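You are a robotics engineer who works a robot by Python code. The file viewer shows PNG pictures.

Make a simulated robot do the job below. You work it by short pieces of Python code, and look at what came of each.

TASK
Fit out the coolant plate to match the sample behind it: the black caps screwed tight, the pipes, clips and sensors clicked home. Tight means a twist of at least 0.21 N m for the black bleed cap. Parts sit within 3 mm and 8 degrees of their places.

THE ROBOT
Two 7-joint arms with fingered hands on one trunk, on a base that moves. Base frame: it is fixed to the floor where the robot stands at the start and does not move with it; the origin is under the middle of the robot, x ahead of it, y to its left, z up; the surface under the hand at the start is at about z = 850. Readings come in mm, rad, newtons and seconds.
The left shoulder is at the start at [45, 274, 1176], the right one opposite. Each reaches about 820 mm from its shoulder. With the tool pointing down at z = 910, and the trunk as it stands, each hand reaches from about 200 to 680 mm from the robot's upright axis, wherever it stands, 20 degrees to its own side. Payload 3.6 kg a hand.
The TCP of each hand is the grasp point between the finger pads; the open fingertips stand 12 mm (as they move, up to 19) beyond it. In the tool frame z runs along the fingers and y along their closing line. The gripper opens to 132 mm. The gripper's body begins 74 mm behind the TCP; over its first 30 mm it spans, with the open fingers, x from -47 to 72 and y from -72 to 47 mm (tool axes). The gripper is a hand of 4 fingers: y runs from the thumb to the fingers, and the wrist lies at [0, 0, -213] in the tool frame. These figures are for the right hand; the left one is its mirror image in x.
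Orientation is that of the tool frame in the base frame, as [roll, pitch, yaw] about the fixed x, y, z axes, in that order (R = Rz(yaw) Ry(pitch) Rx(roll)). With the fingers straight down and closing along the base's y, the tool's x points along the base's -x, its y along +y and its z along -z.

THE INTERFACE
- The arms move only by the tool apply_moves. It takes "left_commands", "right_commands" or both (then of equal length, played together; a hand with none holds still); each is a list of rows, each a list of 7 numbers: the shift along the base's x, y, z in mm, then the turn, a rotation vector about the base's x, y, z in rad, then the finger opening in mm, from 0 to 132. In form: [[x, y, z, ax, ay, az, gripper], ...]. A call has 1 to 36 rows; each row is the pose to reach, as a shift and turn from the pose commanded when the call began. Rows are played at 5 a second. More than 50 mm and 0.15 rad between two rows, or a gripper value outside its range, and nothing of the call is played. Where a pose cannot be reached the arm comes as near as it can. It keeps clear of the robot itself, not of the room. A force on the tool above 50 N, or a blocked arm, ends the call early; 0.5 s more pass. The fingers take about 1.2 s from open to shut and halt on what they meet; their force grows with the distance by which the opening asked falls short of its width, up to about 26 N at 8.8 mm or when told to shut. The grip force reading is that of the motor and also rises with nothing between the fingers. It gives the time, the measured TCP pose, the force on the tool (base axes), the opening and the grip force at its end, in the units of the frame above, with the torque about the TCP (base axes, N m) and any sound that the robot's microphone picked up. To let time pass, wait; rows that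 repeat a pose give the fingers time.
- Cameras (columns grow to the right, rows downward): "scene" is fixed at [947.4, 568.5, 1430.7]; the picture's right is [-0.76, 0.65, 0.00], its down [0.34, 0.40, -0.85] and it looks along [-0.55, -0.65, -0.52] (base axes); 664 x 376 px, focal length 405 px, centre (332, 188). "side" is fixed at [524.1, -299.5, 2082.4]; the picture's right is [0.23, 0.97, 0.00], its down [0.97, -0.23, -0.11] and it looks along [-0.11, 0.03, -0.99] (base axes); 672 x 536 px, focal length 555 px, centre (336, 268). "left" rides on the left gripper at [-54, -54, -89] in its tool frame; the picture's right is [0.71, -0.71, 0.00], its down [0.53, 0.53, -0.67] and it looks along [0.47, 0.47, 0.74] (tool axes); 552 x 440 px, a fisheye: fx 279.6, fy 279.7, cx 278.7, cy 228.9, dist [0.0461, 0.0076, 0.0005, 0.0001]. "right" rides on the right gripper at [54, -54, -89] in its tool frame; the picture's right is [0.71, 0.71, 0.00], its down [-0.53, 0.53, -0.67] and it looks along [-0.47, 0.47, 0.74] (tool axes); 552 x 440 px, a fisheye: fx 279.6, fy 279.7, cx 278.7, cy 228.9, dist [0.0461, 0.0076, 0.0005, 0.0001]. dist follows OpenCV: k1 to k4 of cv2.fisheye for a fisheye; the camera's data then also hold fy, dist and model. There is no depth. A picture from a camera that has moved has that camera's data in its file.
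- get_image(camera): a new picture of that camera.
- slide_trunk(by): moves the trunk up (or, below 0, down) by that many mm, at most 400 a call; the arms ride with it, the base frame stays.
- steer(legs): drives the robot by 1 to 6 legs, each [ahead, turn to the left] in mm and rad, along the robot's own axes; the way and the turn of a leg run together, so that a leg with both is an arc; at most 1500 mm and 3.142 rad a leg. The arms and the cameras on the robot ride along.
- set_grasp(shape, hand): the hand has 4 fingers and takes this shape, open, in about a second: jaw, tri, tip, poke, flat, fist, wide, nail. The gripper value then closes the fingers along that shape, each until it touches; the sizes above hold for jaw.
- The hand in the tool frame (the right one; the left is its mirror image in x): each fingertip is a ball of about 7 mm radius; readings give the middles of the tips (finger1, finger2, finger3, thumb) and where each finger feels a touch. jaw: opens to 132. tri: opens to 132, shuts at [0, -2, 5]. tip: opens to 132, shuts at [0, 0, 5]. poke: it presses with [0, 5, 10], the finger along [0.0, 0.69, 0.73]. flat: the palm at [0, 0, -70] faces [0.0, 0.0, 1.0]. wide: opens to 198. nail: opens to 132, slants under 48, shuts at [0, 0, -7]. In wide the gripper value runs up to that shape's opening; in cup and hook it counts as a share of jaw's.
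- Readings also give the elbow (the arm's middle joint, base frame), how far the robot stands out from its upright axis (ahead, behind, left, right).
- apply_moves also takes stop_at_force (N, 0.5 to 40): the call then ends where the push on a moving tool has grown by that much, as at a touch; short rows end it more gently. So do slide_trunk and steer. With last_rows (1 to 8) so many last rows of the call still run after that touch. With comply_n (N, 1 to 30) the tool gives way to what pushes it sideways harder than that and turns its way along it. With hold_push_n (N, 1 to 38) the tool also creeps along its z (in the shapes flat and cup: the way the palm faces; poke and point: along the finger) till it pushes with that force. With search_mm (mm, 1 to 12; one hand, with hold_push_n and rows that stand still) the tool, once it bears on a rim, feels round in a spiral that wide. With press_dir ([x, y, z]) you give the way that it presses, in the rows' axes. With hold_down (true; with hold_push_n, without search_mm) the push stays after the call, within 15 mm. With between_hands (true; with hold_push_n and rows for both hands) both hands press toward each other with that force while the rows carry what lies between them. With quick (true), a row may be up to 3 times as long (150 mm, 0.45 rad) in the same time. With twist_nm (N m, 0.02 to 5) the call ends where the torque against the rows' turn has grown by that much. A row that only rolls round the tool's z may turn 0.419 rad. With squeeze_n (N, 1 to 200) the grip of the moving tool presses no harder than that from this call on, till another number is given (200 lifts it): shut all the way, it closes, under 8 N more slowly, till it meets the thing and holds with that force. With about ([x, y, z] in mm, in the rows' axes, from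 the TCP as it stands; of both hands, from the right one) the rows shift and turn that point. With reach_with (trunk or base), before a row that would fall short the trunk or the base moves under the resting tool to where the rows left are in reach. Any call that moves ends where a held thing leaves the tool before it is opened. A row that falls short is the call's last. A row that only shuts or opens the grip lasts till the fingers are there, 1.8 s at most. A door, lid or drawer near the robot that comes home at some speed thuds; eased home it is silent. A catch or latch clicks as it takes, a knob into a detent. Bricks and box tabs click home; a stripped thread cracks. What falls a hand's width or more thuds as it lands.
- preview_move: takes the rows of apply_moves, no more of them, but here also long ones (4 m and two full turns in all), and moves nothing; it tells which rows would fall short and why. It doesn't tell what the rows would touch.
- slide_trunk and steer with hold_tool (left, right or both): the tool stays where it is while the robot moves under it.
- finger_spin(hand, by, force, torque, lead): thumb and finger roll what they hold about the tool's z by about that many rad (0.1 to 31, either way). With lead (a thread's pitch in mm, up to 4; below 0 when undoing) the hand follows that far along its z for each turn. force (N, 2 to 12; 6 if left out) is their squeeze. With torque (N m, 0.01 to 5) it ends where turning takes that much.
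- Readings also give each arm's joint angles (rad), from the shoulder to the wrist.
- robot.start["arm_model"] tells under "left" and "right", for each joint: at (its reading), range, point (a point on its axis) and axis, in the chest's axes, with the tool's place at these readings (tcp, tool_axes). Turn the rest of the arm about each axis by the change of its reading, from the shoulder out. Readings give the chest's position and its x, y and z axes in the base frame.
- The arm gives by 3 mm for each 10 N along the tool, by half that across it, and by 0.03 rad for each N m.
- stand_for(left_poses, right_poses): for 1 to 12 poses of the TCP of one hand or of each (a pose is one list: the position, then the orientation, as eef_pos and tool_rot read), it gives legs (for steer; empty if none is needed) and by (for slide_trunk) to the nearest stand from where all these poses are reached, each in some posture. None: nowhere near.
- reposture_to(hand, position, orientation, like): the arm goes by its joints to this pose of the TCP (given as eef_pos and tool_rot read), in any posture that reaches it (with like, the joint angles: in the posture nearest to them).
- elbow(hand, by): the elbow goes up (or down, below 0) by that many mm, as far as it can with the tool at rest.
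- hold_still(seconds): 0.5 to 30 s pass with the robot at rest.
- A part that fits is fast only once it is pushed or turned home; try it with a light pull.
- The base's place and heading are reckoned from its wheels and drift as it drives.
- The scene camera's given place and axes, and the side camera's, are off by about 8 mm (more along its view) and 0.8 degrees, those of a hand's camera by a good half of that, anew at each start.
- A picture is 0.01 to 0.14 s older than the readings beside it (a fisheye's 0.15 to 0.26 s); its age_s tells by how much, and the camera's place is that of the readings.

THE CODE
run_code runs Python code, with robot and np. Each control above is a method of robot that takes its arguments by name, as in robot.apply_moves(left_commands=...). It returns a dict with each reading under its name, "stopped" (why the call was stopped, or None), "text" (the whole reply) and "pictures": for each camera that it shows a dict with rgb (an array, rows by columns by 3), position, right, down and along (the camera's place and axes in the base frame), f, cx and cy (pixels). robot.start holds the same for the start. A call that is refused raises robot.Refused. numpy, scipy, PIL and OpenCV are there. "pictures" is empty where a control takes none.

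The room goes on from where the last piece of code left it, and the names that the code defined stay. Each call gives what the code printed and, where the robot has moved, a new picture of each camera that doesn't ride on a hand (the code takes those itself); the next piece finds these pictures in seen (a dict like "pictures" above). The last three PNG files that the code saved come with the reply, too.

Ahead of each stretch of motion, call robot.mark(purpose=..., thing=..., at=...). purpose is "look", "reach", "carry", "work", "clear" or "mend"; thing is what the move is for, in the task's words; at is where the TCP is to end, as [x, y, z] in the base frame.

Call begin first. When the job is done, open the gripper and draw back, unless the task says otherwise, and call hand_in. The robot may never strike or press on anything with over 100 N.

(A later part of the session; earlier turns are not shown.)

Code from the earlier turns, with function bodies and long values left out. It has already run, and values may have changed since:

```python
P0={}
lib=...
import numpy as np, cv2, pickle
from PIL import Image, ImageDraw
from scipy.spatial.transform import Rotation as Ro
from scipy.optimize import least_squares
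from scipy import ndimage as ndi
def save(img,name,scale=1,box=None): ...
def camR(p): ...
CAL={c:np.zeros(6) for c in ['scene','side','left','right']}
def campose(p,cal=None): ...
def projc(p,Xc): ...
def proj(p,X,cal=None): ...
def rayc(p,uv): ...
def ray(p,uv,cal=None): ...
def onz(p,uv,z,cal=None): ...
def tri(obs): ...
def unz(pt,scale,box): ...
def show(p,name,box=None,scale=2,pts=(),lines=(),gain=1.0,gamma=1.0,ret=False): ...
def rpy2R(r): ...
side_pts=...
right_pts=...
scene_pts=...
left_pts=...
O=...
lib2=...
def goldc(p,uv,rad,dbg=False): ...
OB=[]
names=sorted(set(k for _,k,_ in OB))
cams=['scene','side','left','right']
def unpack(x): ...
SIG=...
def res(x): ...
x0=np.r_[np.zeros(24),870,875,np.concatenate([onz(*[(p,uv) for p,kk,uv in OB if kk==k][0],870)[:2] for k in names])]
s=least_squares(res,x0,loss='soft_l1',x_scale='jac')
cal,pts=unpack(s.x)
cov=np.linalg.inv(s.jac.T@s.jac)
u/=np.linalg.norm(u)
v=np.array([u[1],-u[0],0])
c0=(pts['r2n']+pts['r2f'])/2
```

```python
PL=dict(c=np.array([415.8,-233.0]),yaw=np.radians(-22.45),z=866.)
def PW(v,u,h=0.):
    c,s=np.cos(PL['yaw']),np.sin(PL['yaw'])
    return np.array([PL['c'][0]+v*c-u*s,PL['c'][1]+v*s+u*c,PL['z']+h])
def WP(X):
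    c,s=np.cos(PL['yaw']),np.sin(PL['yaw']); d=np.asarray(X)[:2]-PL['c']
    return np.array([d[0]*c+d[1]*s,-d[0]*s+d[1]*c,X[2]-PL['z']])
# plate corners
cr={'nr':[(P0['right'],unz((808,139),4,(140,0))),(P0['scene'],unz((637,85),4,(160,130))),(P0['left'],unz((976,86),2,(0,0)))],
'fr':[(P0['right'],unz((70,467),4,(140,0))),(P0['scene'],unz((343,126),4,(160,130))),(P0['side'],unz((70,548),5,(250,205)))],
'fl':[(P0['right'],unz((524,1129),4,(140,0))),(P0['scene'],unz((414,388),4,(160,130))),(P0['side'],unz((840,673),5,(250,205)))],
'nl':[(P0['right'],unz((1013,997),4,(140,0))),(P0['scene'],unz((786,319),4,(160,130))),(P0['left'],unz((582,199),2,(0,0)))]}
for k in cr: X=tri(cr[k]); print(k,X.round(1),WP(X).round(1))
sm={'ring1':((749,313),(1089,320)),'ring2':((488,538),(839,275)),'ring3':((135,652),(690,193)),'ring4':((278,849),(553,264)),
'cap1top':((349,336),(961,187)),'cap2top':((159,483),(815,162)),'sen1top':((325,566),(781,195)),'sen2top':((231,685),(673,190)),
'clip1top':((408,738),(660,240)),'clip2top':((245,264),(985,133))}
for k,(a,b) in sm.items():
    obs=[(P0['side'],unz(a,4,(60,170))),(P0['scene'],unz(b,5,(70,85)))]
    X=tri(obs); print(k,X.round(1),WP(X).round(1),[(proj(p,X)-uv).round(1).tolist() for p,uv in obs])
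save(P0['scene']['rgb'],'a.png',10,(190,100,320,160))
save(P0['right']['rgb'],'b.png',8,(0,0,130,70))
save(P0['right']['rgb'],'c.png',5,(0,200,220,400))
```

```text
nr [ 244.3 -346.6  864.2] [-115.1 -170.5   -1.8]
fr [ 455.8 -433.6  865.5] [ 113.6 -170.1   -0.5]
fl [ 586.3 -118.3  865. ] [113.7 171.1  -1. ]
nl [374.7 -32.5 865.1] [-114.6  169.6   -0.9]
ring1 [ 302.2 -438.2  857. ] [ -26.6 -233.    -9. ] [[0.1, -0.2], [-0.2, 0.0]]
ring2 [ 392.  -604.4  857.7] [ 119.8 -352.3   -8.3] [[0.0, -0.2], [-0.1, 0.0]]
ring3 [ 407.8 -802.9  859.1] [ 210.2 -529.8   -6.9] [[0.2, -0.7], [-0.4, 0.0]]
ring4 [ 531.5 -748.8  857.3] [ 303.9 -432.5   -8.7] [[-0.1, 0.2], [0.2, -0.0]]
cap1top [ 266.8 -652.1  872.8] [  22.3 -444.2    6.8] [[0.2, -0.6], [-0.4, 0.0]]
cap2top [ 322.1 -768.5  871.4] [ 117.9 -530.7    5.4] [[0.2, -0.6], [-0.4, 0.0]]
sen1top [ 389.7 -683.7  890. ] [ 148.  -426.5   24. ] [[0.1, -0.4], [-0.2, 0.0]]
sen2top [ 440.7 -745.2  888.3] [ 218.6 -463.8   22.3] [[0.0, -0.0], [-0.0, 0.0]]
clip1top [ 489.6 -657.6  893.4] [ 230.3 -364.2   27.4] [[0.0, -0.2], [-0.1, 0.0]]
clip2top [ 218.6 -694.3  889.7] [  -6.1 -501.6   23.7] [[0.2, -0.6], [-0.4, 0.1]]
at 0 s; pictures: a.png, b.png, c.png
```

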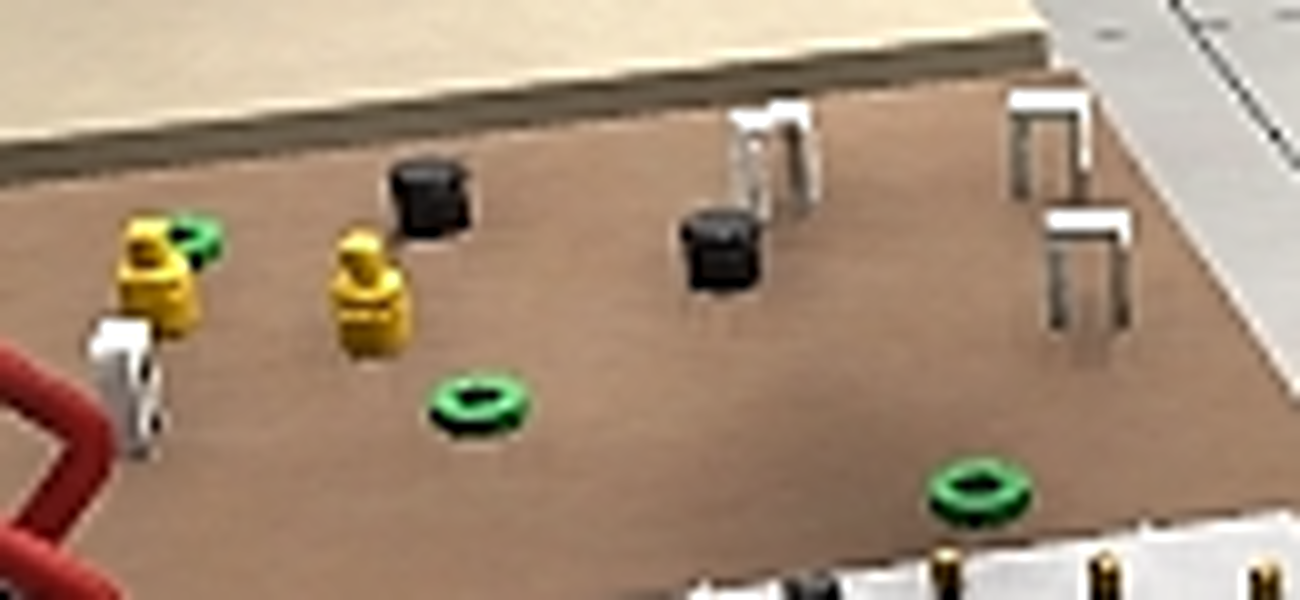

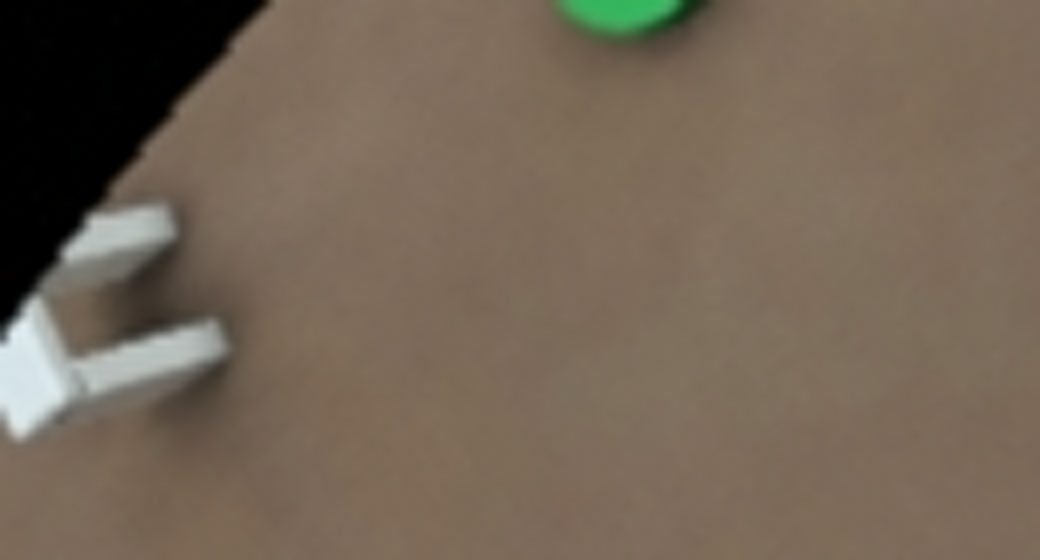

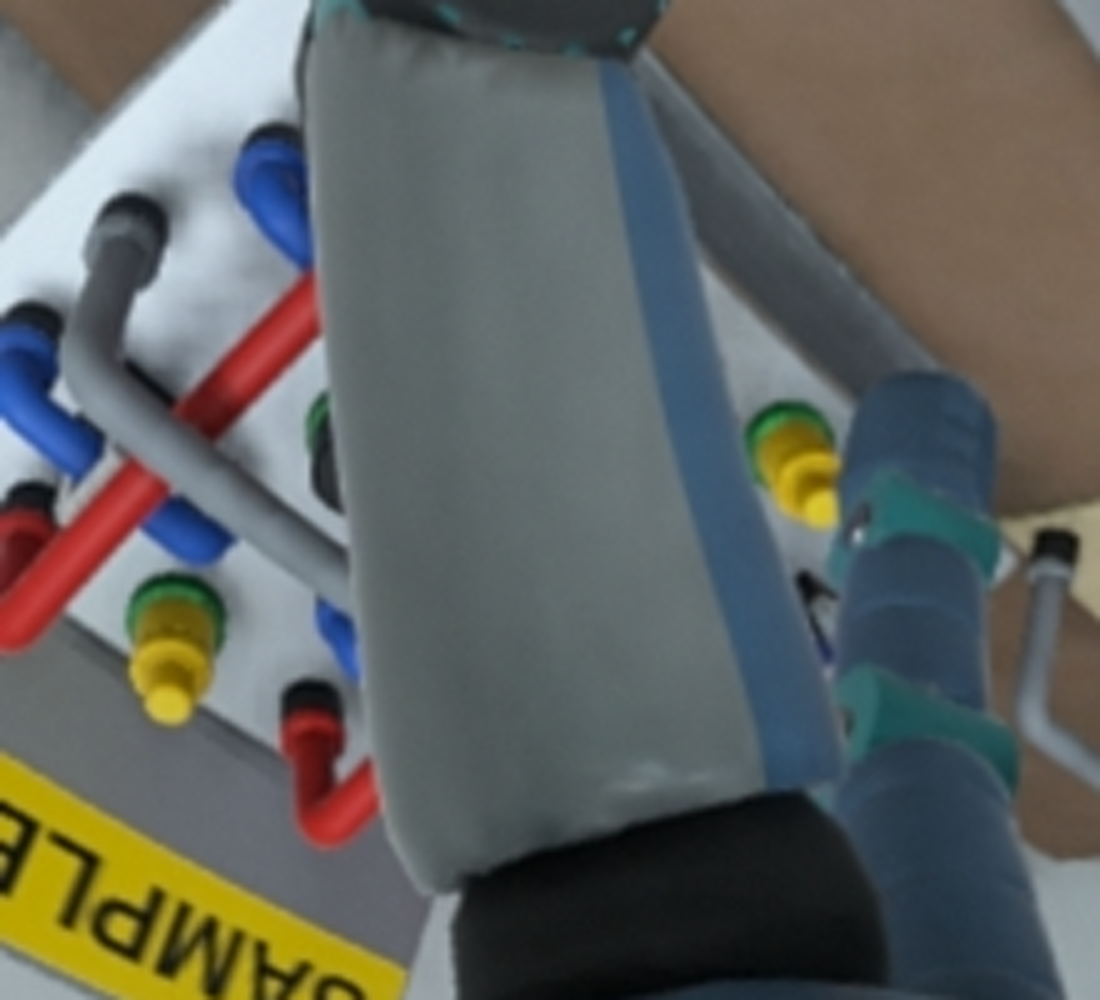

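```python
PL['z']=865.
S=P0['side'];C=P0['scene']
for k,a in {'clip3':(1050,97),'clip4':(1088,217)}.items():
    X=onz(C,unz(a,10,(190,100)),891); print(k,X.round(1),WP(X).round(1),proj(S,X).round(1))
# pipe feet (centre of black sleeve, scene) 
feet={'bsA_r':(789,402),'bsA_l':(836,477),'bsB_r':(879,553),'bsB_l':(939,651),'blA_r':(701,442),'blA_l':(797,633),'blB_r':(594,466),'blB_l':(677,664),'rA_r':(470,473),'rA_l':(549,721),'rB_r':(358,494),'rB_l':(417,752),'rC_r':(252,513),'rC_l':(280,785),'g_r':(121,510)}
for k,a in feet.items():
    X=onz(C,unz(a,4,(160,130)),860); print(k,X.round(1),WP(X).round(1),((proj(S,X)-[410,225]+.5)*4).round())
for k,(a,b) in {'fr':((52,602),(228,142)),'fl':((998,758),(97,455)),'nl':((1003,214),(640,692))}.items():
    X=tri([(S,unz(a,5,(210,365))),(C,unz(b,5,(70,85)))]); print('sample',k,X.round(1),WP(X).round(1))
for k,(a,b) in {'g_r':((200,205),(520,150)),'g_l':((975,322),(510,385)),'sign':((232,772),(103,3)),'signl':((790,858),(12,130)),'r3n':((885,155),(668,485))}.items():
    X=tri([(S,unz(a,5,(210,365))),(C,unz(b,5,(70,85)))]); print('sample',k,X.round(1),WP(X).round(1))
for k,a in {'tab_nr':(89,170),'tab_fr':(21,484),'tab_nl':(630,254),'tab_fl':(608,535)}.items():
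    X=onz(S,np.array(a,float),850); print(k,X.round(1),WP(X).round(1))
print(WP(np.array([0,0,0.])))
for k,(a,b) in {'board_nl':((722,155),(1070,777)),'board_fr':((45,818),(104,492))}.items():
    X=tri([(S,unz(a,4,(410,225))),(C,unz(b,4,(160,130)))]); print(k,X.round(1),WP(X).round(1))
```

```text
clip3 [ 128.6 -639.8  891. ] [-110.1 -485.6   26. ] [137.7 189.8]
clip4 [ 186.9 -534.4  891. ] [ -96.5 -366.    26. ] [190.3 204.4]
bsA_r [426.3  26.4 860. ] [-89.4 243.7  -5. ] [212. 117.]
bsA_l [452.   91.6 860. ] [-90.5 313.8  -5. ] [337. 135.]
bsB_r [476.9 148.5 860. ] [-89.3 375.9  -5. ] [447. 155.]
bsB_l [503.3 214.2 860. ] [-89.9 446.7  -5. ] [574. 174.]
blA_r [488.4  21.6 860. ] [-30.1 263.   -5. ] [233. 227.]
blA_l [546.8 162.4 860. ] [-29.9 415.4  -5. ] [505. 272.]
blB_r [ 5.464e+02 -2.000e-01  8.600e+02] [ 31.9 265.   -5. ] [221. 339.]
blB_l [603.5 140.7 860. ] [ 30.7 417.   -5. ] [495. 381.]
rA_r [601.5 -39.  860. ] [ 97.6 250.2  -5. ] [179. 453.]
rA_l [669.6 130.  860. ] [ 95.9 432.4  -5. ] [509. 503.]
rB_r [656.9 -63.1 860. ] [158.  249.1  -5. ] [162. 563.]
rB_l [724.7 106.8 860. ] [155.7 432.   -5. ] [495. 613.]
rC_r [707.4 -85.8 860. ] [213.3 247.4  -5. ] [145. 665.]
rC_l [779.8  84.  860. ] [215.4 431.9  -5. ] [482. 724.]
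g_r [ 759.4 -132.8  860. ] [279.3 223.8  -5. ] [ 85. 781.]
sample fr [ 743.5 -552.7 1055.4] [ 425.  -170.3  190.4]
sample fl [ 874.5 -238.  1055.3] [425.8 170.6 190.3]
sample nl [ 716.  -174.   905.4] [254.9 169.2  40.4]
sample g_r [ 622.6 -474.3 1043.3] [ 283.2 -144.1  178.3]
sample g_l [ 728.7 -208.6 1047. ] [279.9 142.  182. ]
sample sign [ 788.4 -483.8 1153. ] [440.1 -89.5 288. ]
sample signl [ 855.6 -316.2 1156.6] [438.3  91.  291.6]
sample r3n [ 671.1 -220.2  972.3] [231.1 109.4 107.3]
tab_nr [  44.7 -750.   850. ] [-145.6 -619.6  -15. ]
tab_fr [  688.4 -1015.2   850. ] [ 550.6 -618.8  -15. ]
tab_nl [512.4 396.7 850. ] [-151.2  618.9  -15. ]
tab_fl [1080.6  176.6  850. ] [458.  632.4 -15. ]
[-473.26517412   56.55718316 -865.        ]
board_nl [512.1 299.7 856.8] [-114.4  529.2   -8.2]
board_fr [ 766.7 -155.9  860.4] [294.9 205.3  -4.6]
at 0 s; pictures: none, as the robot has not moved
```

```python
def pose(X,yaw): return list(map(float,X))+[np.pi,0.,float(yaw)]
yw=PL['yaw']
Lp=[pose(PW(279,369,100),np.pi+yw+np.pi/4),pose(PW(45,-110,25),np.pi+yw+np.pi/4),pose(PW(0,-110,60),np.pi+yw-np.pi/4),pose(PW(-90,411,25),np.pi+yw+np.pi/4)]
Rp=[pose(PW(304,-432,0),np.pi),pose(PW(210,-530,0),np.pi),pose(PW(-110,-486,20),np.pi),pose(PW(-45,110,30),np.pi+yw),pose(PW(90,-55,30),np.pi+yw)]
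for kw in [dict(left_poses=Lp),dict(right_poses=Rp),dict(left_poses=Lp,right_poses=Rp)]:
    try:
        r=robot.stand_for(**kw); print(r.get('text'),{k:v for k,v in r.items() if k not in('text','pictures')})
    except Exception as e: print('ERR',e)
cur=np.array(robot.start['right_eef_pos'])
for X in [PW(304,-432,0),PW(210,-530,0),PW(120,-352,0),PW(-110,-486,20),PW(-45,110,30)]:
    r=robot.preview_move(right_commands=[list(X-cur)+[0,0,0,60]]); print(X.round(),r['text'])
```

```text
legs: [[0.0, -0.983], [270.4, 0.0], [0.0, 0.459]]
by: 0.0 {'stopped': None, 'legs': [[0.0, -0.983], [270.4, 0.0], [0.0, 0.459]], 'by': 0.0}
legs: [[0.0, -0.785], [212.1, 0.0], [0.0, 0.785]]
by: 0.0 {'stopped': None, 'legs': [[0.0, -0.785], [212.1, 0.0], [0.0, 0.785]], 'by': 0.0}
legs: None
by: None {'stopped': None, 'legs': None, 'by': None}
[ 532. -748.  865.] right hand would fall short: row 1 (row 1: the arm is stretched; short by 88.0 mm and 0.0 rad; no clear posture reaches the last pose from here; it does with the base 200.0 mm ahead and 0.0 to the left; with reach_with the robot looks for a place from which the rows are in reach)
right fingertips at the last pose, as now bent (base frame): [[458.0, -748.0, 860.0], [530.0, -676.0, 861.0], [602.0, -748.0, 860.0], [530.0, -821.0, 860.0]]
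[ 407. -803.  865.] right hand would fall short: row 1 (row 1: the arm is stretched; short by 46.0 mm and 0.0 rad; no clear posture reaches the last pose from here; it does with the base 200.0 mm ahead and 0.0 to the left; it does with the tool turned by [-0.367, -0.367, 0.0] rad about the base axes; with reach_with the robot looks for a place from which the rows are in reach)
right fingertips at the last pose, as now bent (base frame): [[334.0, -802.0, 860.0], [406.0, -730.0, 861.0], [478.0, -802.0, 860.0], [406.0, -875.0, 860.0]]
[ 392. -604.  865.] every row is in reach
right fingertips at the last pose, as now bent (base frame): [[318.0, -603.0, 860.0], [390.0, -531.0, 861.0], [462.0, -603.0, 860.0], [390.0, -676.0, 860.0]]
[ 129. -640.  885.] every row is in reach
right fingertips at the last pose, as now bent (base frame): [[55.0, -640.0, 880.0], [127.0, -568.0, 881.0], [199.0, -640.0, 880.0], [127.0, -713.0, 880.0]]
[ 416. -114.  895.] every row is in reach
right fingertips at the last pose, as now bent (base frame): [[342.0, -114.0, 890.0], [414.0, -42.0, 891.0], [486.0, -114.0, 890.0], [414.0, -187.0, 890.0]]
at 0 s; pictures: scene, side
```

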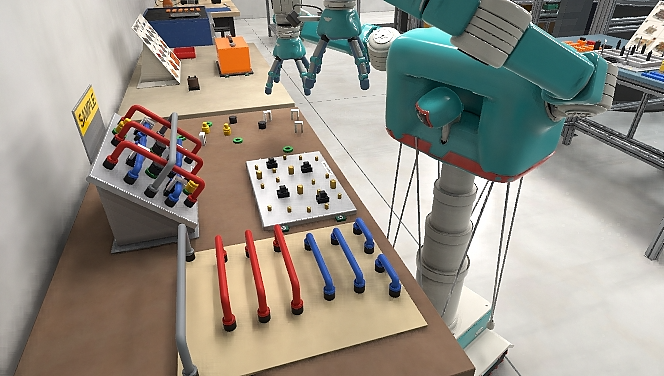

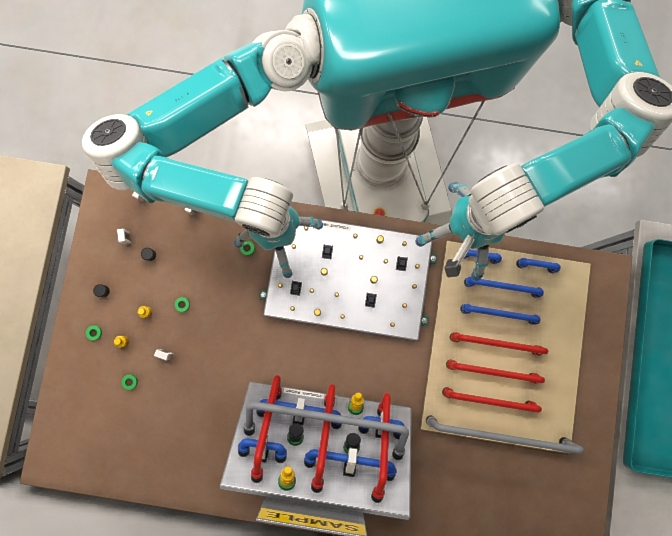

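```python
save(P0['side']['rgb'],'a.png',4,(280,60,540,250))
save(P0['scene']['rgb'],'b.png',4,(350,90,600,376))
save(P0['left']['rgb'],'c.png',4,(270,70,552,320))
```

```text
at 0 s; pictures: a.png, b.png, c.png
```

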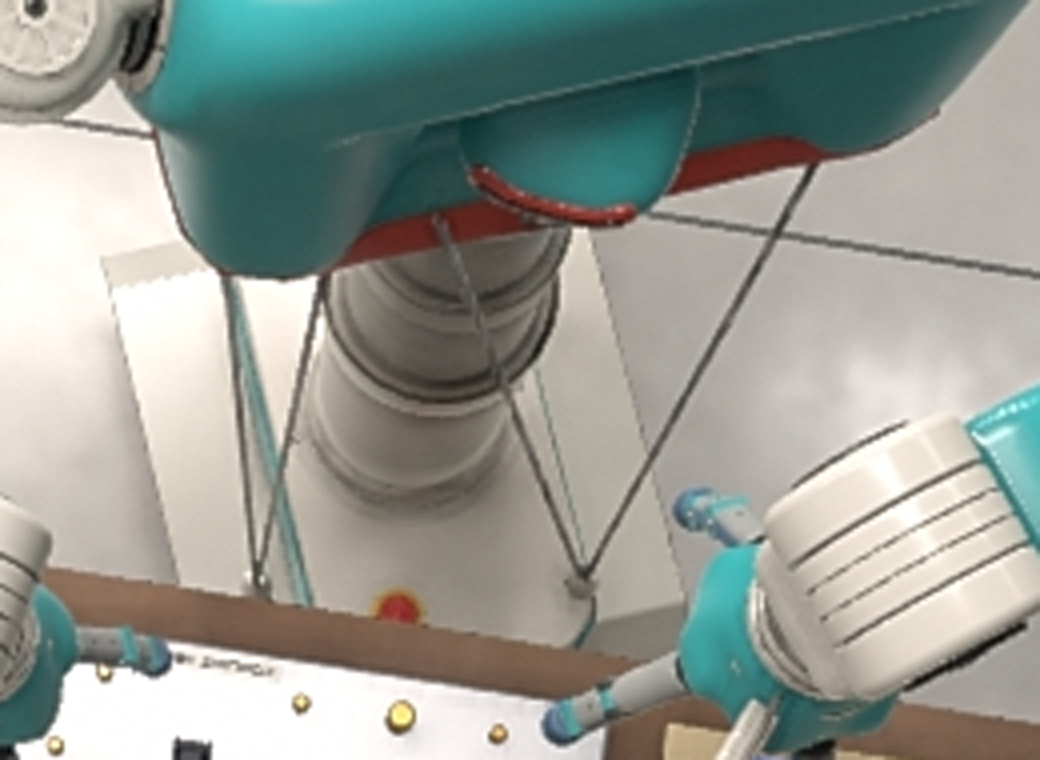

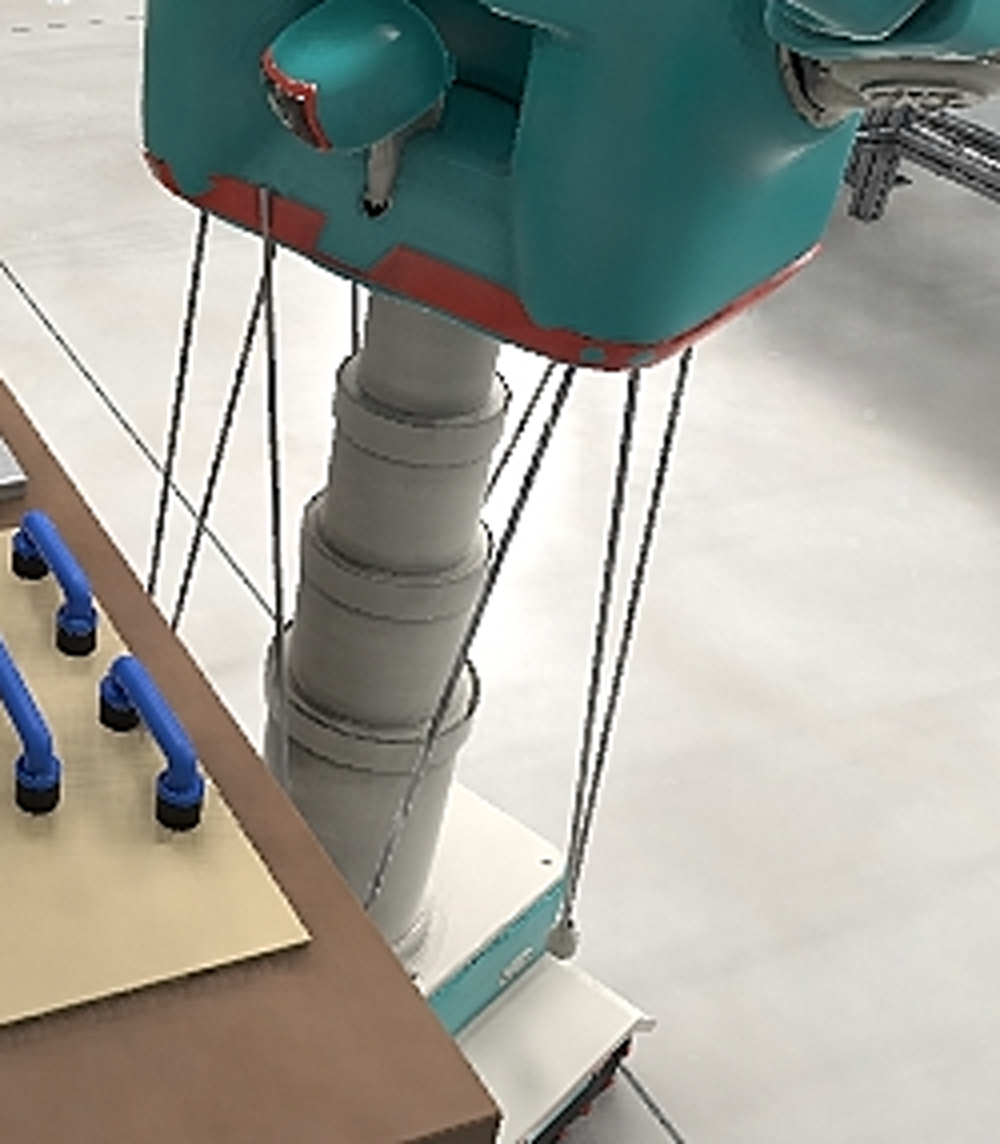

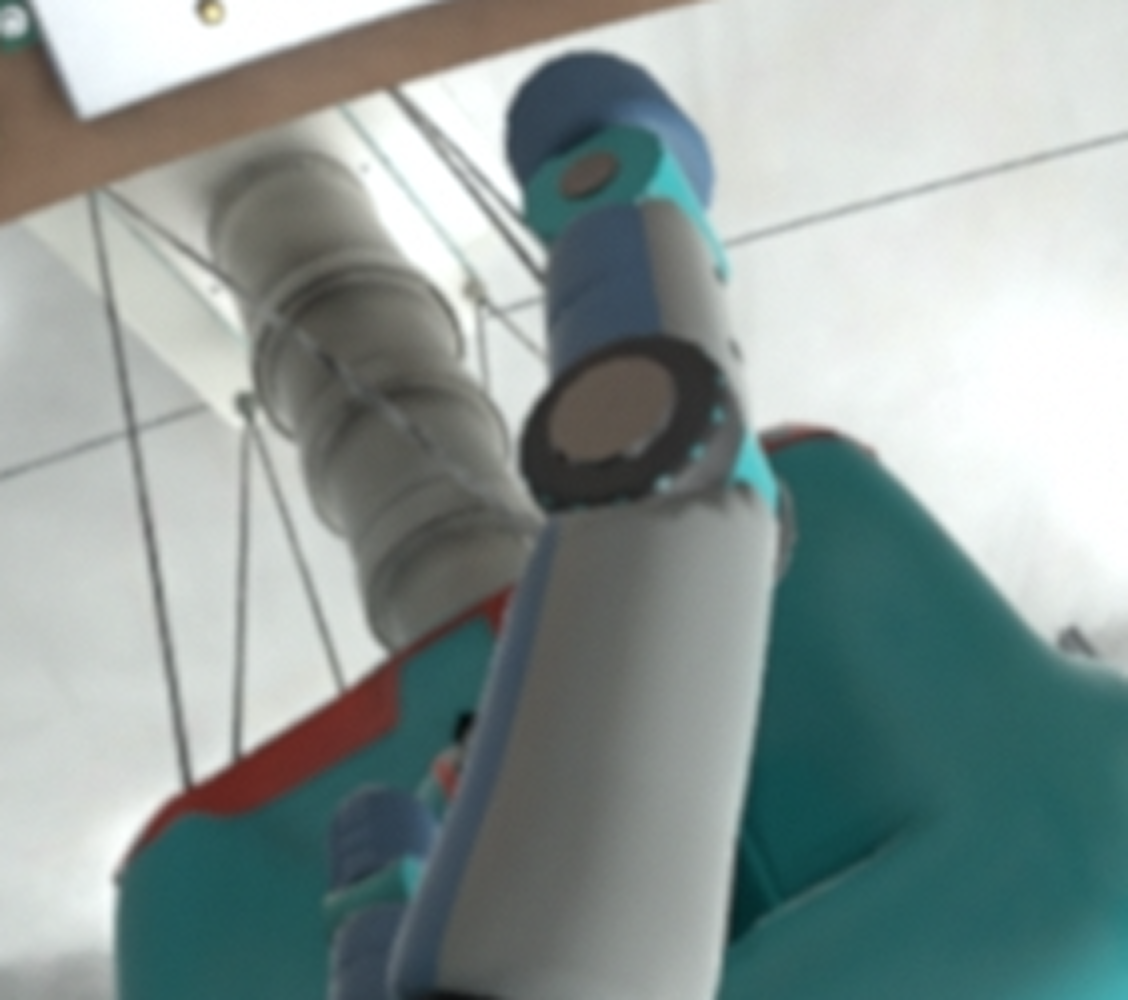

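```python
A=lambda a:(S,unz(a,4,(280,60))); B=lambda a:(C,unz(a,4,(350,90))); L_=lambda a:(P0['left'],unz(a,4,(270,70)))
print('cable top',tri([A((437,217)),B((265,190))]).round())
print('head',tri([A((632,212)),B((315,90))]).round(),tri([A((475,175)),B((266,55))]).round())
print('anchor rear left',tri([B((563,940)),L_((243,405))]).round())
print('anchor front left z=.. ',onz(S,unz((582,580),4,(280,60)),230).round(),onz(S,unz((258,580),4,(280,60)),230).round())
print('chest corner',onz(S,unz((280,278),4,(280,60)),1000).round(),onz(S,unz((880,145),4,(280,60)),1000).round(),onz(S,unz((215,265),4,(280,60)),1000).round())
lib3=r'''
AM=robot.start['arm_model']
def fk(hand,q,full=False):
    m=AM[hand]; R=np.eye(3); t=np.zeros(3); P=[];Ax=[]
    for i in range(7):
        a=np.array(m['axis'][i]); a=a/np.linalg.norm(a); p=np.array(m['point'][i])
        P.append(R@p+t); Ax.append(R@a)
        Ri=Ro.from_rotvec(a*(q[i]-m['at'][i])).as_matrix()
        t=R@(p-Ri@p)+t; R=R@Ri
    X=R@np.array(m['tcp'])+t; T=R@np.array(m['tool_axes']).T
    return (X,T,np.array(P),np.array(Ax)) if full else (X,T)
def ik(hand,X,T,q0,iters=80):
    q=np.array(q0,float); rg=np.array(AM[hand]['range'])
    for it in range(iters):
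        x,t,P,Ax=fk(hand,q,True)
        e=np.r_[(X-x)/300,Ro.from_matrix(T@t.T).as_rotvec()]
        if np.linalg.norm(e)<1e-4: break
        J=np.r_[np.cross(Ax,x-P).T/300,Ax.T]
        dq=J.T@np.linalg.solve(J@J.T+1e-3*np.eye(6),e)
        q=np.clip(q+dq*min(1,0.3/np.abs(dq).max()),rg[:,0],rg[:,1])
    return q,np.linalg.norm(e)
'''
open('lib.py','a').write(lib3); exec(lib3)
for h in ['left','right']:
    X,T,P,Ax=fk(h,AM[h]['at'],True); print(h,np.linalg.norm(P[3]-P[1]),np.linalg.norm(P[5]-P[3]),(P[5]-X)@T,(P[6]-X)@T)
    # max reach
    best=0
    for e in np.linspace(0.035,1,30):
        q=np.array(AM[h]['at']); q[3]=e; P=fk(h,q,True)[2]; d=np.linalg.norm(P[5]-P[1]); best=max(best,d)
    print(best)
```

```text
cable top [113. -77. 966.]
head [ 170.   -6. 1072.] [ 134.  -74. 1068.]
anchor rear left [-115.  165.  248.]
anchor front left z=..  [183. 112. 230.] [ 120. -156.  230.]
chest corner [ 139. -169. 1000.] [ 140.  146. 1000.] [ 125. -199. 1000.]
left 313.34380478956336 289.44477884391006 [ 4.116000e-02 -4.319000e-02 -2.129001e+02] [-4.1160000e-02 -3.2020000e-02 -1.5787212e+02]
602.7845657919022
right 313.38763536553256 289.47347028700227 [-5.8800000e-02  6.4000000e-03 -2.1289721e+02] [-4.1160000e-02 -2.1100000e-02 -1.5787217e+02]
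602.8571230752617
at 0 s; pictures: none, as the robot has not moved
```

```python
def test_stand(vR,uR,h,hand,pts):
    out=[]
    for name,(v,u,z,psi) in pts.items():
        d=np.array([v-vR,u-uR]); c,s=np.cos(np.radians(h)),np.sin(np.radians(h))
        X=[d[0]*c+d[1]*s,-d[0]*s+d[1]*c,865+z]
        ps=pose(X,np.pi+np.radians(psi-h))
        r=robot.stand_for(**{hand+'_poses':[ps]})
        sh=np.array([45,274 if hand=='left' else -274,1176]); 
        out.append((name,round(np.linalg.norm(np.array(X)+[0,0,213]-sh)),r['legs']==[] and r['by']==0))
    return out
RP={'ring4':(304,-432,-5,45),'ring3':(210,-530,-5,45),'clip3':(-110,-486,15,0),'clip4':(-96,-366,15,0),'clip1':(230,-364,15,0),'S1':(-90,55,10,45),'S1up':(-90,55,90,45),'K2':(0,55,10,45),'C2':(-45,110,35,0),'C2up':(-45,110,110,0),'S2':(90,-55,10,45)}
LP={'bsA':(-90,279,25,45),'bsB':(-90,411,25,45),'blB':(31,340,25,45),'bs2':(45,-110,35,45),'bs2up':(45,-110,110,45),'bl1':(-45,-55,35,45),'bs1':(-45,110,35,45)}
LP2={'rA':(97,340,55,45),'rC':(214,340,55,45),'g':(279,369,90,45),'gup':(279,369,190,45),'r1':(0,-110,65,-45),'r1b':(0,-110,65,135),'r3':(0,110,65,-45),'gp':(0,0,100,45),'r1n':(-90,-110,80,-45)}
print(test_stand(-365,-50,15,'right',RP))
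print(test_stand(-365,-50,15,'left',LP))
print(test_stand(-365,-50,-15,'left',LP2))
```

```text
[('ring4', 579, False), ('ring3', 524, False), ('clip3', 245, True), ('clip4', 186, False), ('clip1', 492, False), ('S1', 402, True), ('S1up', 392, True), ('K2', 446, True), ('C2', 466, True), ('C2up', 462, False), ('S2', 430, True)]
[('bsA', 316, True), ('bsB', 362, True), ('blB', 444, True), ('bs2', 555, False), ('bs2up', 552, False), ('bl1', 451, True), ('bs1', 372, True)]
[('rA', 376, True), ('rC', 486, True), ('g', 555, False), ('gup', 563, False), ('r1', 402, True), ('r1b', 402, True), ('r3', 269, True), ('gp', 323, True), ('r1n', 352, True)]
at 0 s; pictures: scene, side
```

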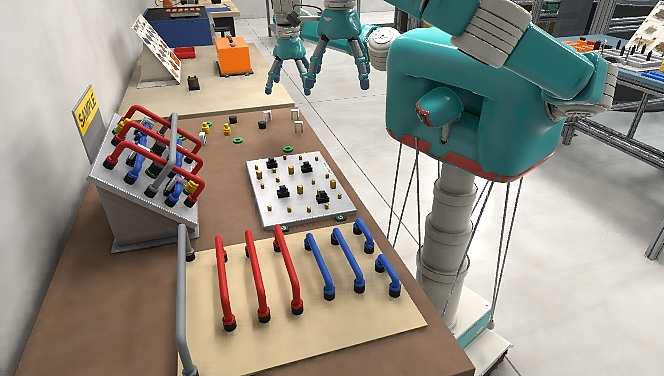

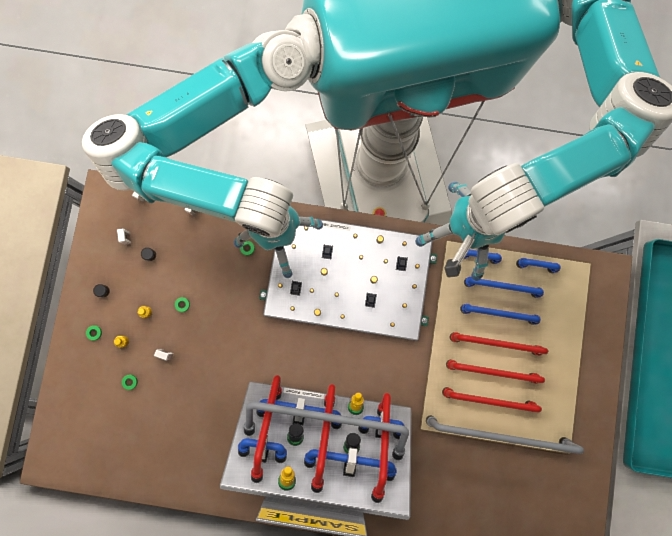

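```python
def test2(vR,uR,h,hand,pts):
    cur=np.array(robot.start[hand+'_eef_pos'])
    for name,(v,u,z,psi) in pts.items():
        d=np.array([v-vR,u-uR]); c,s=np.cos(np.radians(h)),np.sin(np.radians(h))
        X=np.array([d[0]*c+d[1]*s,-d[0]*s+d[1]*c,865+z])
        r=robot.preview_move(**{hand+'_commands':[list(X-cur)+[0,0,np.radians(psi-h),50]]})
        print(hand,name,X.round(),r['text'].split('\n')[0][:230])
test2(-365,-50,15,'right',RP)
test2(-365,-50,15,'left',LP)
test2(-365,-50,-15,'left',LP2)
```

```text
right ring4 [ 547. -542.  860.] every row is in reach
right ring3 [ 431. -612.  860.] every row is in reach
right clip3 [ 133. -487.  880.] right hand would fall short: row 1 (row 1: joint 2, 4 at its end (1 is at the shoulder); short by 140.0 mm and 0.105 rad; another posture of the arm reaches the last pose; with reach_with the robot looks for a place from which the
right clip4 [ 178. -375.  880.] right hand would fall short: row 1 (row 1: joint 1, 4 at its end (1 is at the shoulder); short by 99.0 mm and 0.105 rad; the last pose is in reach with the trunk moved by 100.0 mm; with reach_with the robot looks for a place from 
right clip1 [ 493. -457.  880.] every row is in reach
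right S1 [293.  30. 875.] every row is in reach
right S1up [293.  30. 955.] right hand would fall short: row 1 (row 1: the arm would meet the other arm; short by 111.0 mm and 0.14 rad; another posture of the arm reaches the last pose; with reach_with the robot looks for a place from which the rows are in 
right K2 [380.   7. 875.] every row is in reach
right C2 [351.  72. 900.] right hand would fall short: row 1 (row 1: the arm would meet the other arm; short by 185.0 mm and 0.087 rad; another posture of the arm reaches the last pose; with reach_with the robot looks for a place from which the rows are in
right C2up [351.  72. 975.] right hand would fall short: row 1 (row 1: the arm would meet the other arm; short by 174.0 mm and 0.105 rad; the last pose is in reach with the trunk moved by -50.0 mm; with reach_with the robot looks for a place from which the r
right S2 [ 438. -123.  875.] every row is in reach
left bsA [351. 247. 890.] every row is in reach
left bsB [385. 374. 890.] every row is in reach
left blB [483. 274. 890.] every row is in reach
left bs2 [ 381. -164.  900.] left hand would fall short: row 1 (row 1: the arm would meet the robot's body; short by 79.0 mm and 0.122 rad; no clear posture reaches the last pose from here; it does with the base 100.0 mm ahead and 0.0 to the left and the trun
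left bs2up [ 381. -164.  975.] left hand would fall short: row 1 (row 1: the arm would meet the robot's body; short by 75.0 mm and 0.157 rad; no clear posture reaches the last pose from here; it does with the base 200.0 mm ahead and 0.0 to the left and the trun
left bl1 [308. -88. 900.] every row is in reach
left bs1 [351.  72. 900.] every row is in reach
left rA [345. 496. 920.] every row is in reach
left rC [458. 527. 920.] every row is in reach
left g [514. 571. 955.] every row is in reach
left gup [ 514.  571. 1055.] every row is in reach
left r1 [368.  37. 930.] every row is in reach
left r1b [368.  37. 930.] every row is in reach
left r3 [311. 249. 930.] every row is in reach
left gp [340. 143. 965.] every row is in reach
left r1n [281.  13. 945.] every row is in reach
at 0 s; pictures: scene, side
```

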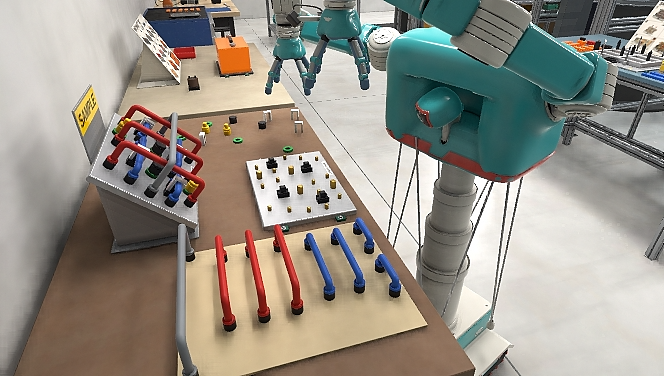

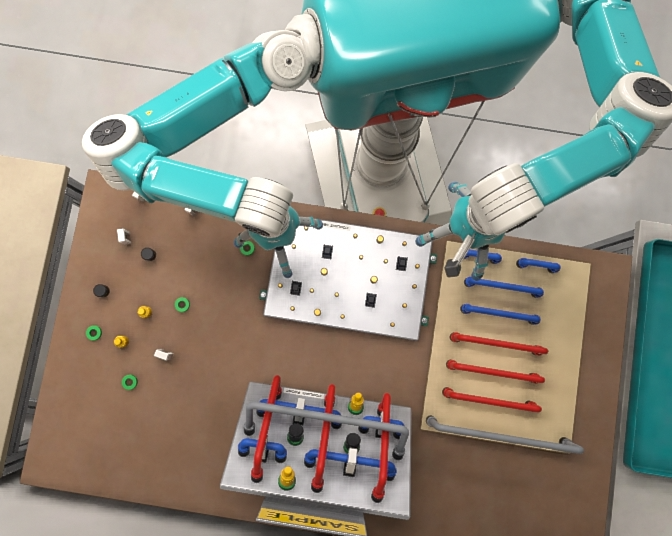

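```python
RA={'ring4':(304,-432,-5,45),'ring4up':(304,-432,70,45),'ring3':(210,-530,-5,45),'ring1':(-27,-233,-5,45),'ring1up':(-27,-233,70,45),'cap1':(22,-444,0,45),'cap1up':(22,-444,70,45),'S1':(-90,55,10,45)}
test2(-355,-20,17,'right',RA)
RB={'clip3':(-110,-486,15,0),'clip3up':(-110,-486,80,0),'clip4':(-96,-366,15,0),'clip4up':(-96,-366,80,0),'clip1':(230,-364,15,0),'clip1up':(230,-364,80,0),'clip2':(-6,-501,15,0),'C2':(-45,110,35,0)}
test2(-355,-20,-7,'right',RB)
test2(-355,-20,-7,'left',{**LP,**LP2})
```

```text
right ring4 [ 510. -587.  860.] every row is in reach
right ring4up [ 510. -587.  935.] every row is in reach
right ring3 [ 391. -653.  860.] every row is in reach
right ring1 [ 251. -300.  860.] right hand would fall short: row 1 (row 1: joint 4, 6 at its end (1 is at the shoulder); short by 77.0 mm and 0.157 rad; another posture of the arm reaches the last pose; with reach_with the robot looks for a place from which the 
right ring1up [ 251. -300.  935.] right hand would fall short: row 1 (row 1: joint 4, 6 at its end (1 is at the shoulder); short by 53.0 mm and 0.14 rad; another posture of the arm reaches the last pose; with reach_with the robot looks for a place from which the r
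right cap1 [ 237. -516.  865.] every row is in reach
right cap1up [ 237. -516.  935.] every row is in reach
right S1 [275.  -6. 875.] every row is in reach
right clip3 [ 300. -433.  880.] every row is in reach
right clip3up [ 300. -433.  945.] every row is in reach
right clip4 [ 299. -312.  880.] every row is in reach
right clip4up [ 299. -312.  945.] every row is in reach
right clip1 [ 623. -270.  880.] every row is in reach
right clip1up [ 623. -270.  945.] every row is in reach
right clip2 [ 405. -435.  880.] every row is in reach
right C2 [292. 167. 900.] right hand would fall short: row 1 (row 1: the arm would meet the other arm; short by 268.0 mm and 0.052 rad; the last pose is in reach with the trunk moved by -350.0 mm; with reach_with the robot looks for a place from which the 
left bsA [227. 329. 890.] left hand would fall short: row 1 (row 1: joint 4, 6 at its end (1 is at the shoulder); short by 141.0 mm and 0.227 rad; the last pose is in reach with the trunk moved by 50.0 mm; with reach_with the robot looks for a place from w
left bsB [210. 460. 890.] left hand would fall short: row 1 (row 1: joint 4, 6 at its end (1 is at the shoulder); short by 200.0 mm and 0.297 rad; another posture of the arm reaches the last pose; with reach_with the robot looks for a place from which the 
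left blB [339. 404. 890.] every row is in reach
left bs2 [408. -41. 900.] every row is in reach
left bs2up [408. -41. 975.] every row is in reach
left bl1 [312.   3. 900.] every row is in reach
left bs1 [292. 167. 900.] every row is in reach
left rA [405. 412. 920.] every row is in reach
left rC [521. 427. 920.] every row is in reach
left g [582. 463. 955.] every row is in reach
left gup [ 582.  463. 1055.] every row is in reach
left r1 [363. -46. 930.] every row is in reach
left r1b [363. -46. 930.] every row is in reach
left r3 [337. 172. 930.] every row is in reach
left gp [350.  63. 965.] every row is in reach
left r1n [274. -57. 945.] every row is in reach
at 0 s; pictures: scene, side
```

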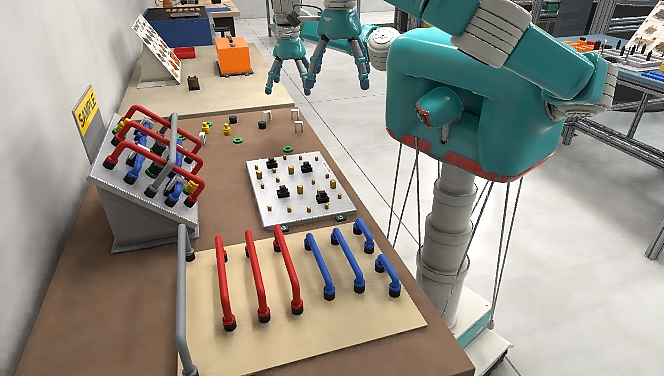

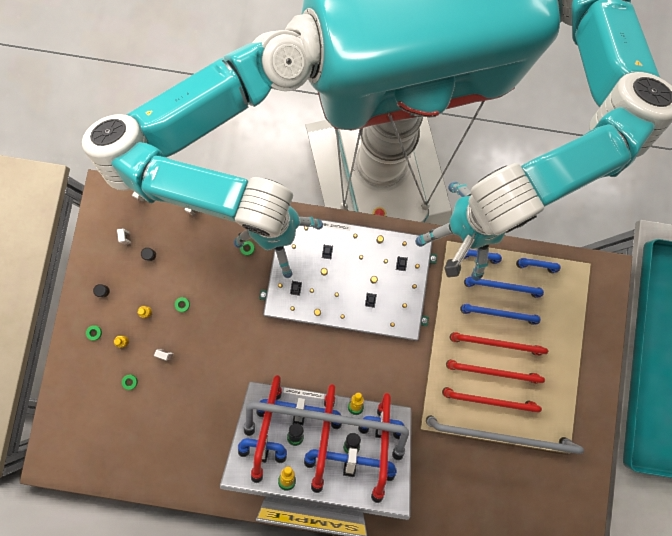

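```python
import time
def reachmap(hand,z,psi,xs,ys):
    cur=np.array(robot.start[hand+'_eef_pos'])
    print(hand,'z',z,'psi',psi); print('     '+' '.join('%4d'%y for y in ys))
    for x in xs:
        row=''
        for y in ys:
            r=robot.preview_move(**{hand+'_commands':[list(np.array([x,y,z])-cur)+[0,0,np.radians(psi),50]]})
            t=r['text']
            c='.' if t.startswith('every') else ('A' if 'other arm' in t[:150] else 'B' if 'body' in t[:150] else 'S' if 'stretched' in t[:150] else 'J')
            row+='    '+c
        print('%4d'%x+row)
t0=time.time()
reachmap('right',862,25,[320,280,240,200,160],[-560,-480,-400,-320,-240,-160])
reachmap('right',782,25,[320,280,240,200,160],[-560,-480,-400,-320,-240,-160])
print(time.time()-t0)
```

```text
right z 862 psi 25
     -560 -480 -400 -320 -240 -160
 320    .    .    .    .    .    .
 280    .    .    .    .    .    .
 240    .    .    .    J    J    J
 200    .    .    J    J    J    J
 160    .    .    J    J    J    J
right z 782 psi 25
     -560 -480 -400 -320 -240 -160
 320    .    .    .    .    .    .
 280    .    .    .    .    .    .
 240    .    .    .    .    J    .
 200    .    .    .    J    J    J
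 160    .    .    J    J    J    J
14.841985702514648
at 0 s; pictures: scene, side
```

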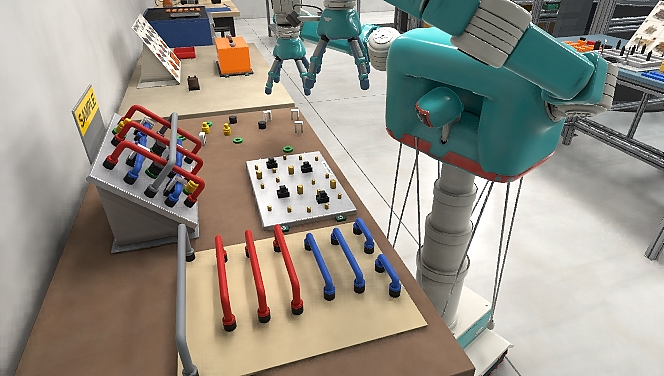

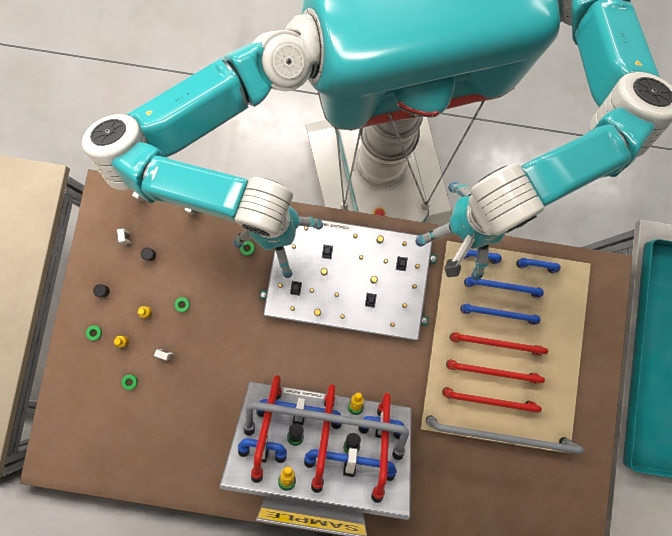

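```python
lib4=r'''
ST=dict(robot.start)
PICS=[]
def upd(r):
    for k,v in r.items():
        if k not in('pictures',): ST[k]=v
    return r
def pos(h): return np.array(ST[h+'_eef_pos'],float)
def rot(h): return rpy2R(ST[h+'_tool_rot'])
RD=np.diag([-1.,1.,-1.])
def Rpsi(psi): return Ro.from_euler('z',psi,degrees=True).as_matrix()@RD
def psi_of(h):
    M=rot(h)@RD.T; return np.degrees(np.arctan2(M[1,0]-M[0,1],M[0,0]+M[1,1]))
def tilt_of(h):
    return np.degrees(rot(h)[:2,2])
GR={'left':132.,'right':132.}
def path(h,wps,psi=None,grip=None,step=42.,astep=0.135,rr=30.,turn=(0.,1.),gspan=(0.,1.),R=None,nmin=1,ease=True):
    """rows through corner-rounded waypoints (absolute); turn and grip change over given shares of the way"""
    p0=pos(h); W=[p0]+[np.array(w,float) for w in wps]
    pts=[W[0]]
    for i in range(1,len(W)-1):
        a,b,c=W[i-1],W[i],W[i+1]
        ra=min(rr,np.linalg.norm(b-a)*0.5); rc=min(rr,np.linalg.norm(c-b)*0.5)
        s=b+(a-b)/max(np.linalg.norm(a-b),1e-6)*ra; e=b+(c-b)/max(np.linalg.norm(c-b),1e-6)*rc
        for t in np.linspace(0,1,9): pts.append((1-t)**2*s+2*t*(1-t)*b+t*t*e)
    pts.append(W[-1]); pts=np.array(pts)
    sl=np.r_[0,np.cumsum(np.linalg.norm(np.diff(pts,axis=0),axis=1)+1e-9)]
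    if R is None and psi is not None: R=Rpsi(psi)
    rv=np.zeros(3) if R is None else Ro.from_matrix(R@rot(h).T).as_rotvec()
    g0=GR[h]; g1=g0 if grip is None else grip
    for n in range(nmin,37):
        t=np.arange(1,n+1)/n
        u=0.45*t+0.55*(3*t*t-2*t**3) if ease else t
        P=np.stack([np.interp(u*sl[-1],sl,pts[:,k]) for k in range(3)],1)-p0
        a=np.clip((t-turn[0])/(turn[1]-turn[0]),0,1)
        g=g0+(g1-g0)*np.clip((t-gspan[0])/(gspan[1]-gspan[0]),0,1)
        rows=np.c_[P,a[:,None]*rv,g]
        d=np.diff(np.r_[np.zeros((1,7)),rows],axis=0)
        if np.linalg.norm(d[:,:3],axis=1).max()<=step and np.linalg.norm(d[:,3:6],axis=1).max()<=astep: return rows
    raise Exception('too long')
def brief(r,h):
    s='%s pos %s psi %.2f tilt %s F %s M %s w %.1f gf %.1f'%(h,pos(h).round(1),psi_of(h),tilt_of(h).round(2),ST[h+'_contact_force'],ST[h+'_moment'],ST[h+'_width'],ST[h+'_finger_force'])
    known=('t:','left_','right_','trunk travel','robot x','stands out','chest ')
    extra=[l for l in r['text'].split('\n') if not l.startswith(known) or 'touch' in l.split(':')[0] or 'feel' in l.split(':')[0]]
    print(s,'| stopped:',r['stopped'],'|',' ; '.join(extra))
def play(h,rows,check=True,**kw):
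    rows=[list(map(float,x)) for x in rows]
    if check:
        pv=robot.preview_move(**{h+'_commands':rows})
        if not pv['text'].startswith('every'): raise Exception(pv['text'])
    r=upd(robot.apply_moves(**{h+'_commands':rows},**kw)); GR[h]=rows[-1][6]; brief(r,h); return r
def play2(L,Rr,check=True,**kw):
    n=max(len(L),len(Rr)); L=[list(map(float,x)) for x in L]; Rr=[list(map(float,x)) for x in Rr]
    L+=[L[-1]]*(n-len(L)); Rr+=[Rr[-1]]*(n-len(Rr))
    if check:
        pv=robot.preview_move(left_commands=L,right_commands=Rr)
        if not pv['text'].startswith('every'): raise Exception(pv['text'])
    r=upd(robot.apply_moves(left_commands=L,right_commands=Rr,**kw)); GR['left']=L[-1][6]; GR['right']=Rr[-1][6]; brief(r,'left'); brief(r,'right'); return r
STAND=[0]
def snap(c):
    r=robot.get_image(camera=c); p=r['pictures'][c]; p['cam']=c
    if c in('left','right'):
        if c+'_eef_pos' in r: upd(r)
        p['tcp']=pos(c); p['T']=rot(c); p['tips']=np.array(ST[c+'_fingertips'])
    p['stand']=STAND[0]; p['id']=len(PICS); PICS.append(p); return p
'''
open('lib.py','a').write(lib4); exec(lib4)
r=robot.get_image(camera='right'); print(r.keys()); 
for c in P0:
    P0[c]['stand']=0; P0[c]['id']=len(PICS); PICS.append(P0[c])
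    if c in('left','right'): P0[c]['tcp']=pos(c);P0[c]['T']=rot(c);P0[c]['tips']=np.array(ST[c+'_fingertips'])
ring1=np.array([302.2,-438.2,857.])
tgt=np.array([302.2,-438.2,925.])
robot.mark(purpose='reach',thing='green ring for the first black cap',at=[302.2,-438.2,863.])
Rr=path('right',[tgt],psi=22.5,grip=56,nmin=10)
L=path('left',[[400,300,1110]],psi=45,grip=70)
print(len(L),len(Rr))
r=play2(L,Rr)
print(r['text']); print(r['pictures'].keys())
p1=snap('right'); pl1=snap('left')
show(p1,'a.png',scale=2); show(pl1,'b.png',scale=2)
```

```text
dict_keys(['stopped', 'text', 'taken', 'pictures'])
11 10
left pos [ 397.9  298.7 1112.3] psi 44.90 tilt [-0.06 -0.35] F [-0.2, 0.7, -0.1] M [0.02, 0.03, -0.01] w 69.8 gf 0.0 | stopped: None | left joints allow a turn about the tool's z of: [3.142, -2.967] ; right joints allow a turn about the tool's z of: [4.189, -1.571]
right pos [ 301.3 -437.3  925.3] psi 22.32 tilt [-0.    0.16] F [-0.8, -0.3, -0.1] M [0.0, -0.01, 0.02] w 54.5 gf 0.0 | stopped: None | left joints allow a turn about the tool's z of: [3.142, -2.967] ; right joints allow a turn about the tool's z of: [4.189, -1.571]
t: 3.5
left_eef_pos: [397.9, 298.7, 1112.3]
left_tool_rot: [-3.138, -0.005, -2.358]
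left_contact_force: [-0.2, 0.7, -0.1]
left_moment: [0.02, 0.03, -0.01]
left_width: 69.8
left_finger_force: 0.0
left_shape: jaw
left_fingertips: [[-41.5, 0.0, 4.9], [-0.3, 41.3, 5.0], [41.5, 0.2, 5.2], [0.3, -42.6, 4.8]]
left_joint angles: [1.733, 1.398, -1.269, 1.955, -1.157, 1.688, 0.175]
left_elbow: [215.1, 514.3, 1278.5]
right_eef_pos: [301.3, -437.3, 925.3]
right_tool_rot: [3.139, 0.001, -2.752]
right_contact_force: [-0.8, -0.3, -0.1]
right_moment: [0.0, -0.01, 0.02]
right_width: 54.5
right_finger_force: 0.0
right_shape: jaw
right_fingertips: [[33.3, 0.3, 5.8], [0.4, 33.6, 5.2], [-34.3, 0.3, 5.0], [0.2, -33.9, 4.7]]
right_joint angles: [0.461, 1.855, -0.641, 2.264, 1.669, -1.229, -1.3]
right_elbow: [68.3, -579.2, 1232.5]
left joints allow a turn about the tool's z of: [3.142, -2.967]
right joints allow a turn about the tool's z of: [4.189, -1.571]
trunk travel left (down, up): [-425.0, 251.0]
robot x, y, heading: [-1.5, 0.0, -0.004]
stands out: [505.0, 250.0, 589.0, 658.0]
chest position: [5.9, -0.3, 1149.0]
chest axes: [[0.9996, 0.0, -0.0288], [0.0, 1.0, 0.0], [0.0288, 0.0, 0.9996]]
dict_keys([])
at 3 s; pictures: scene, side, a.png, b.png
```

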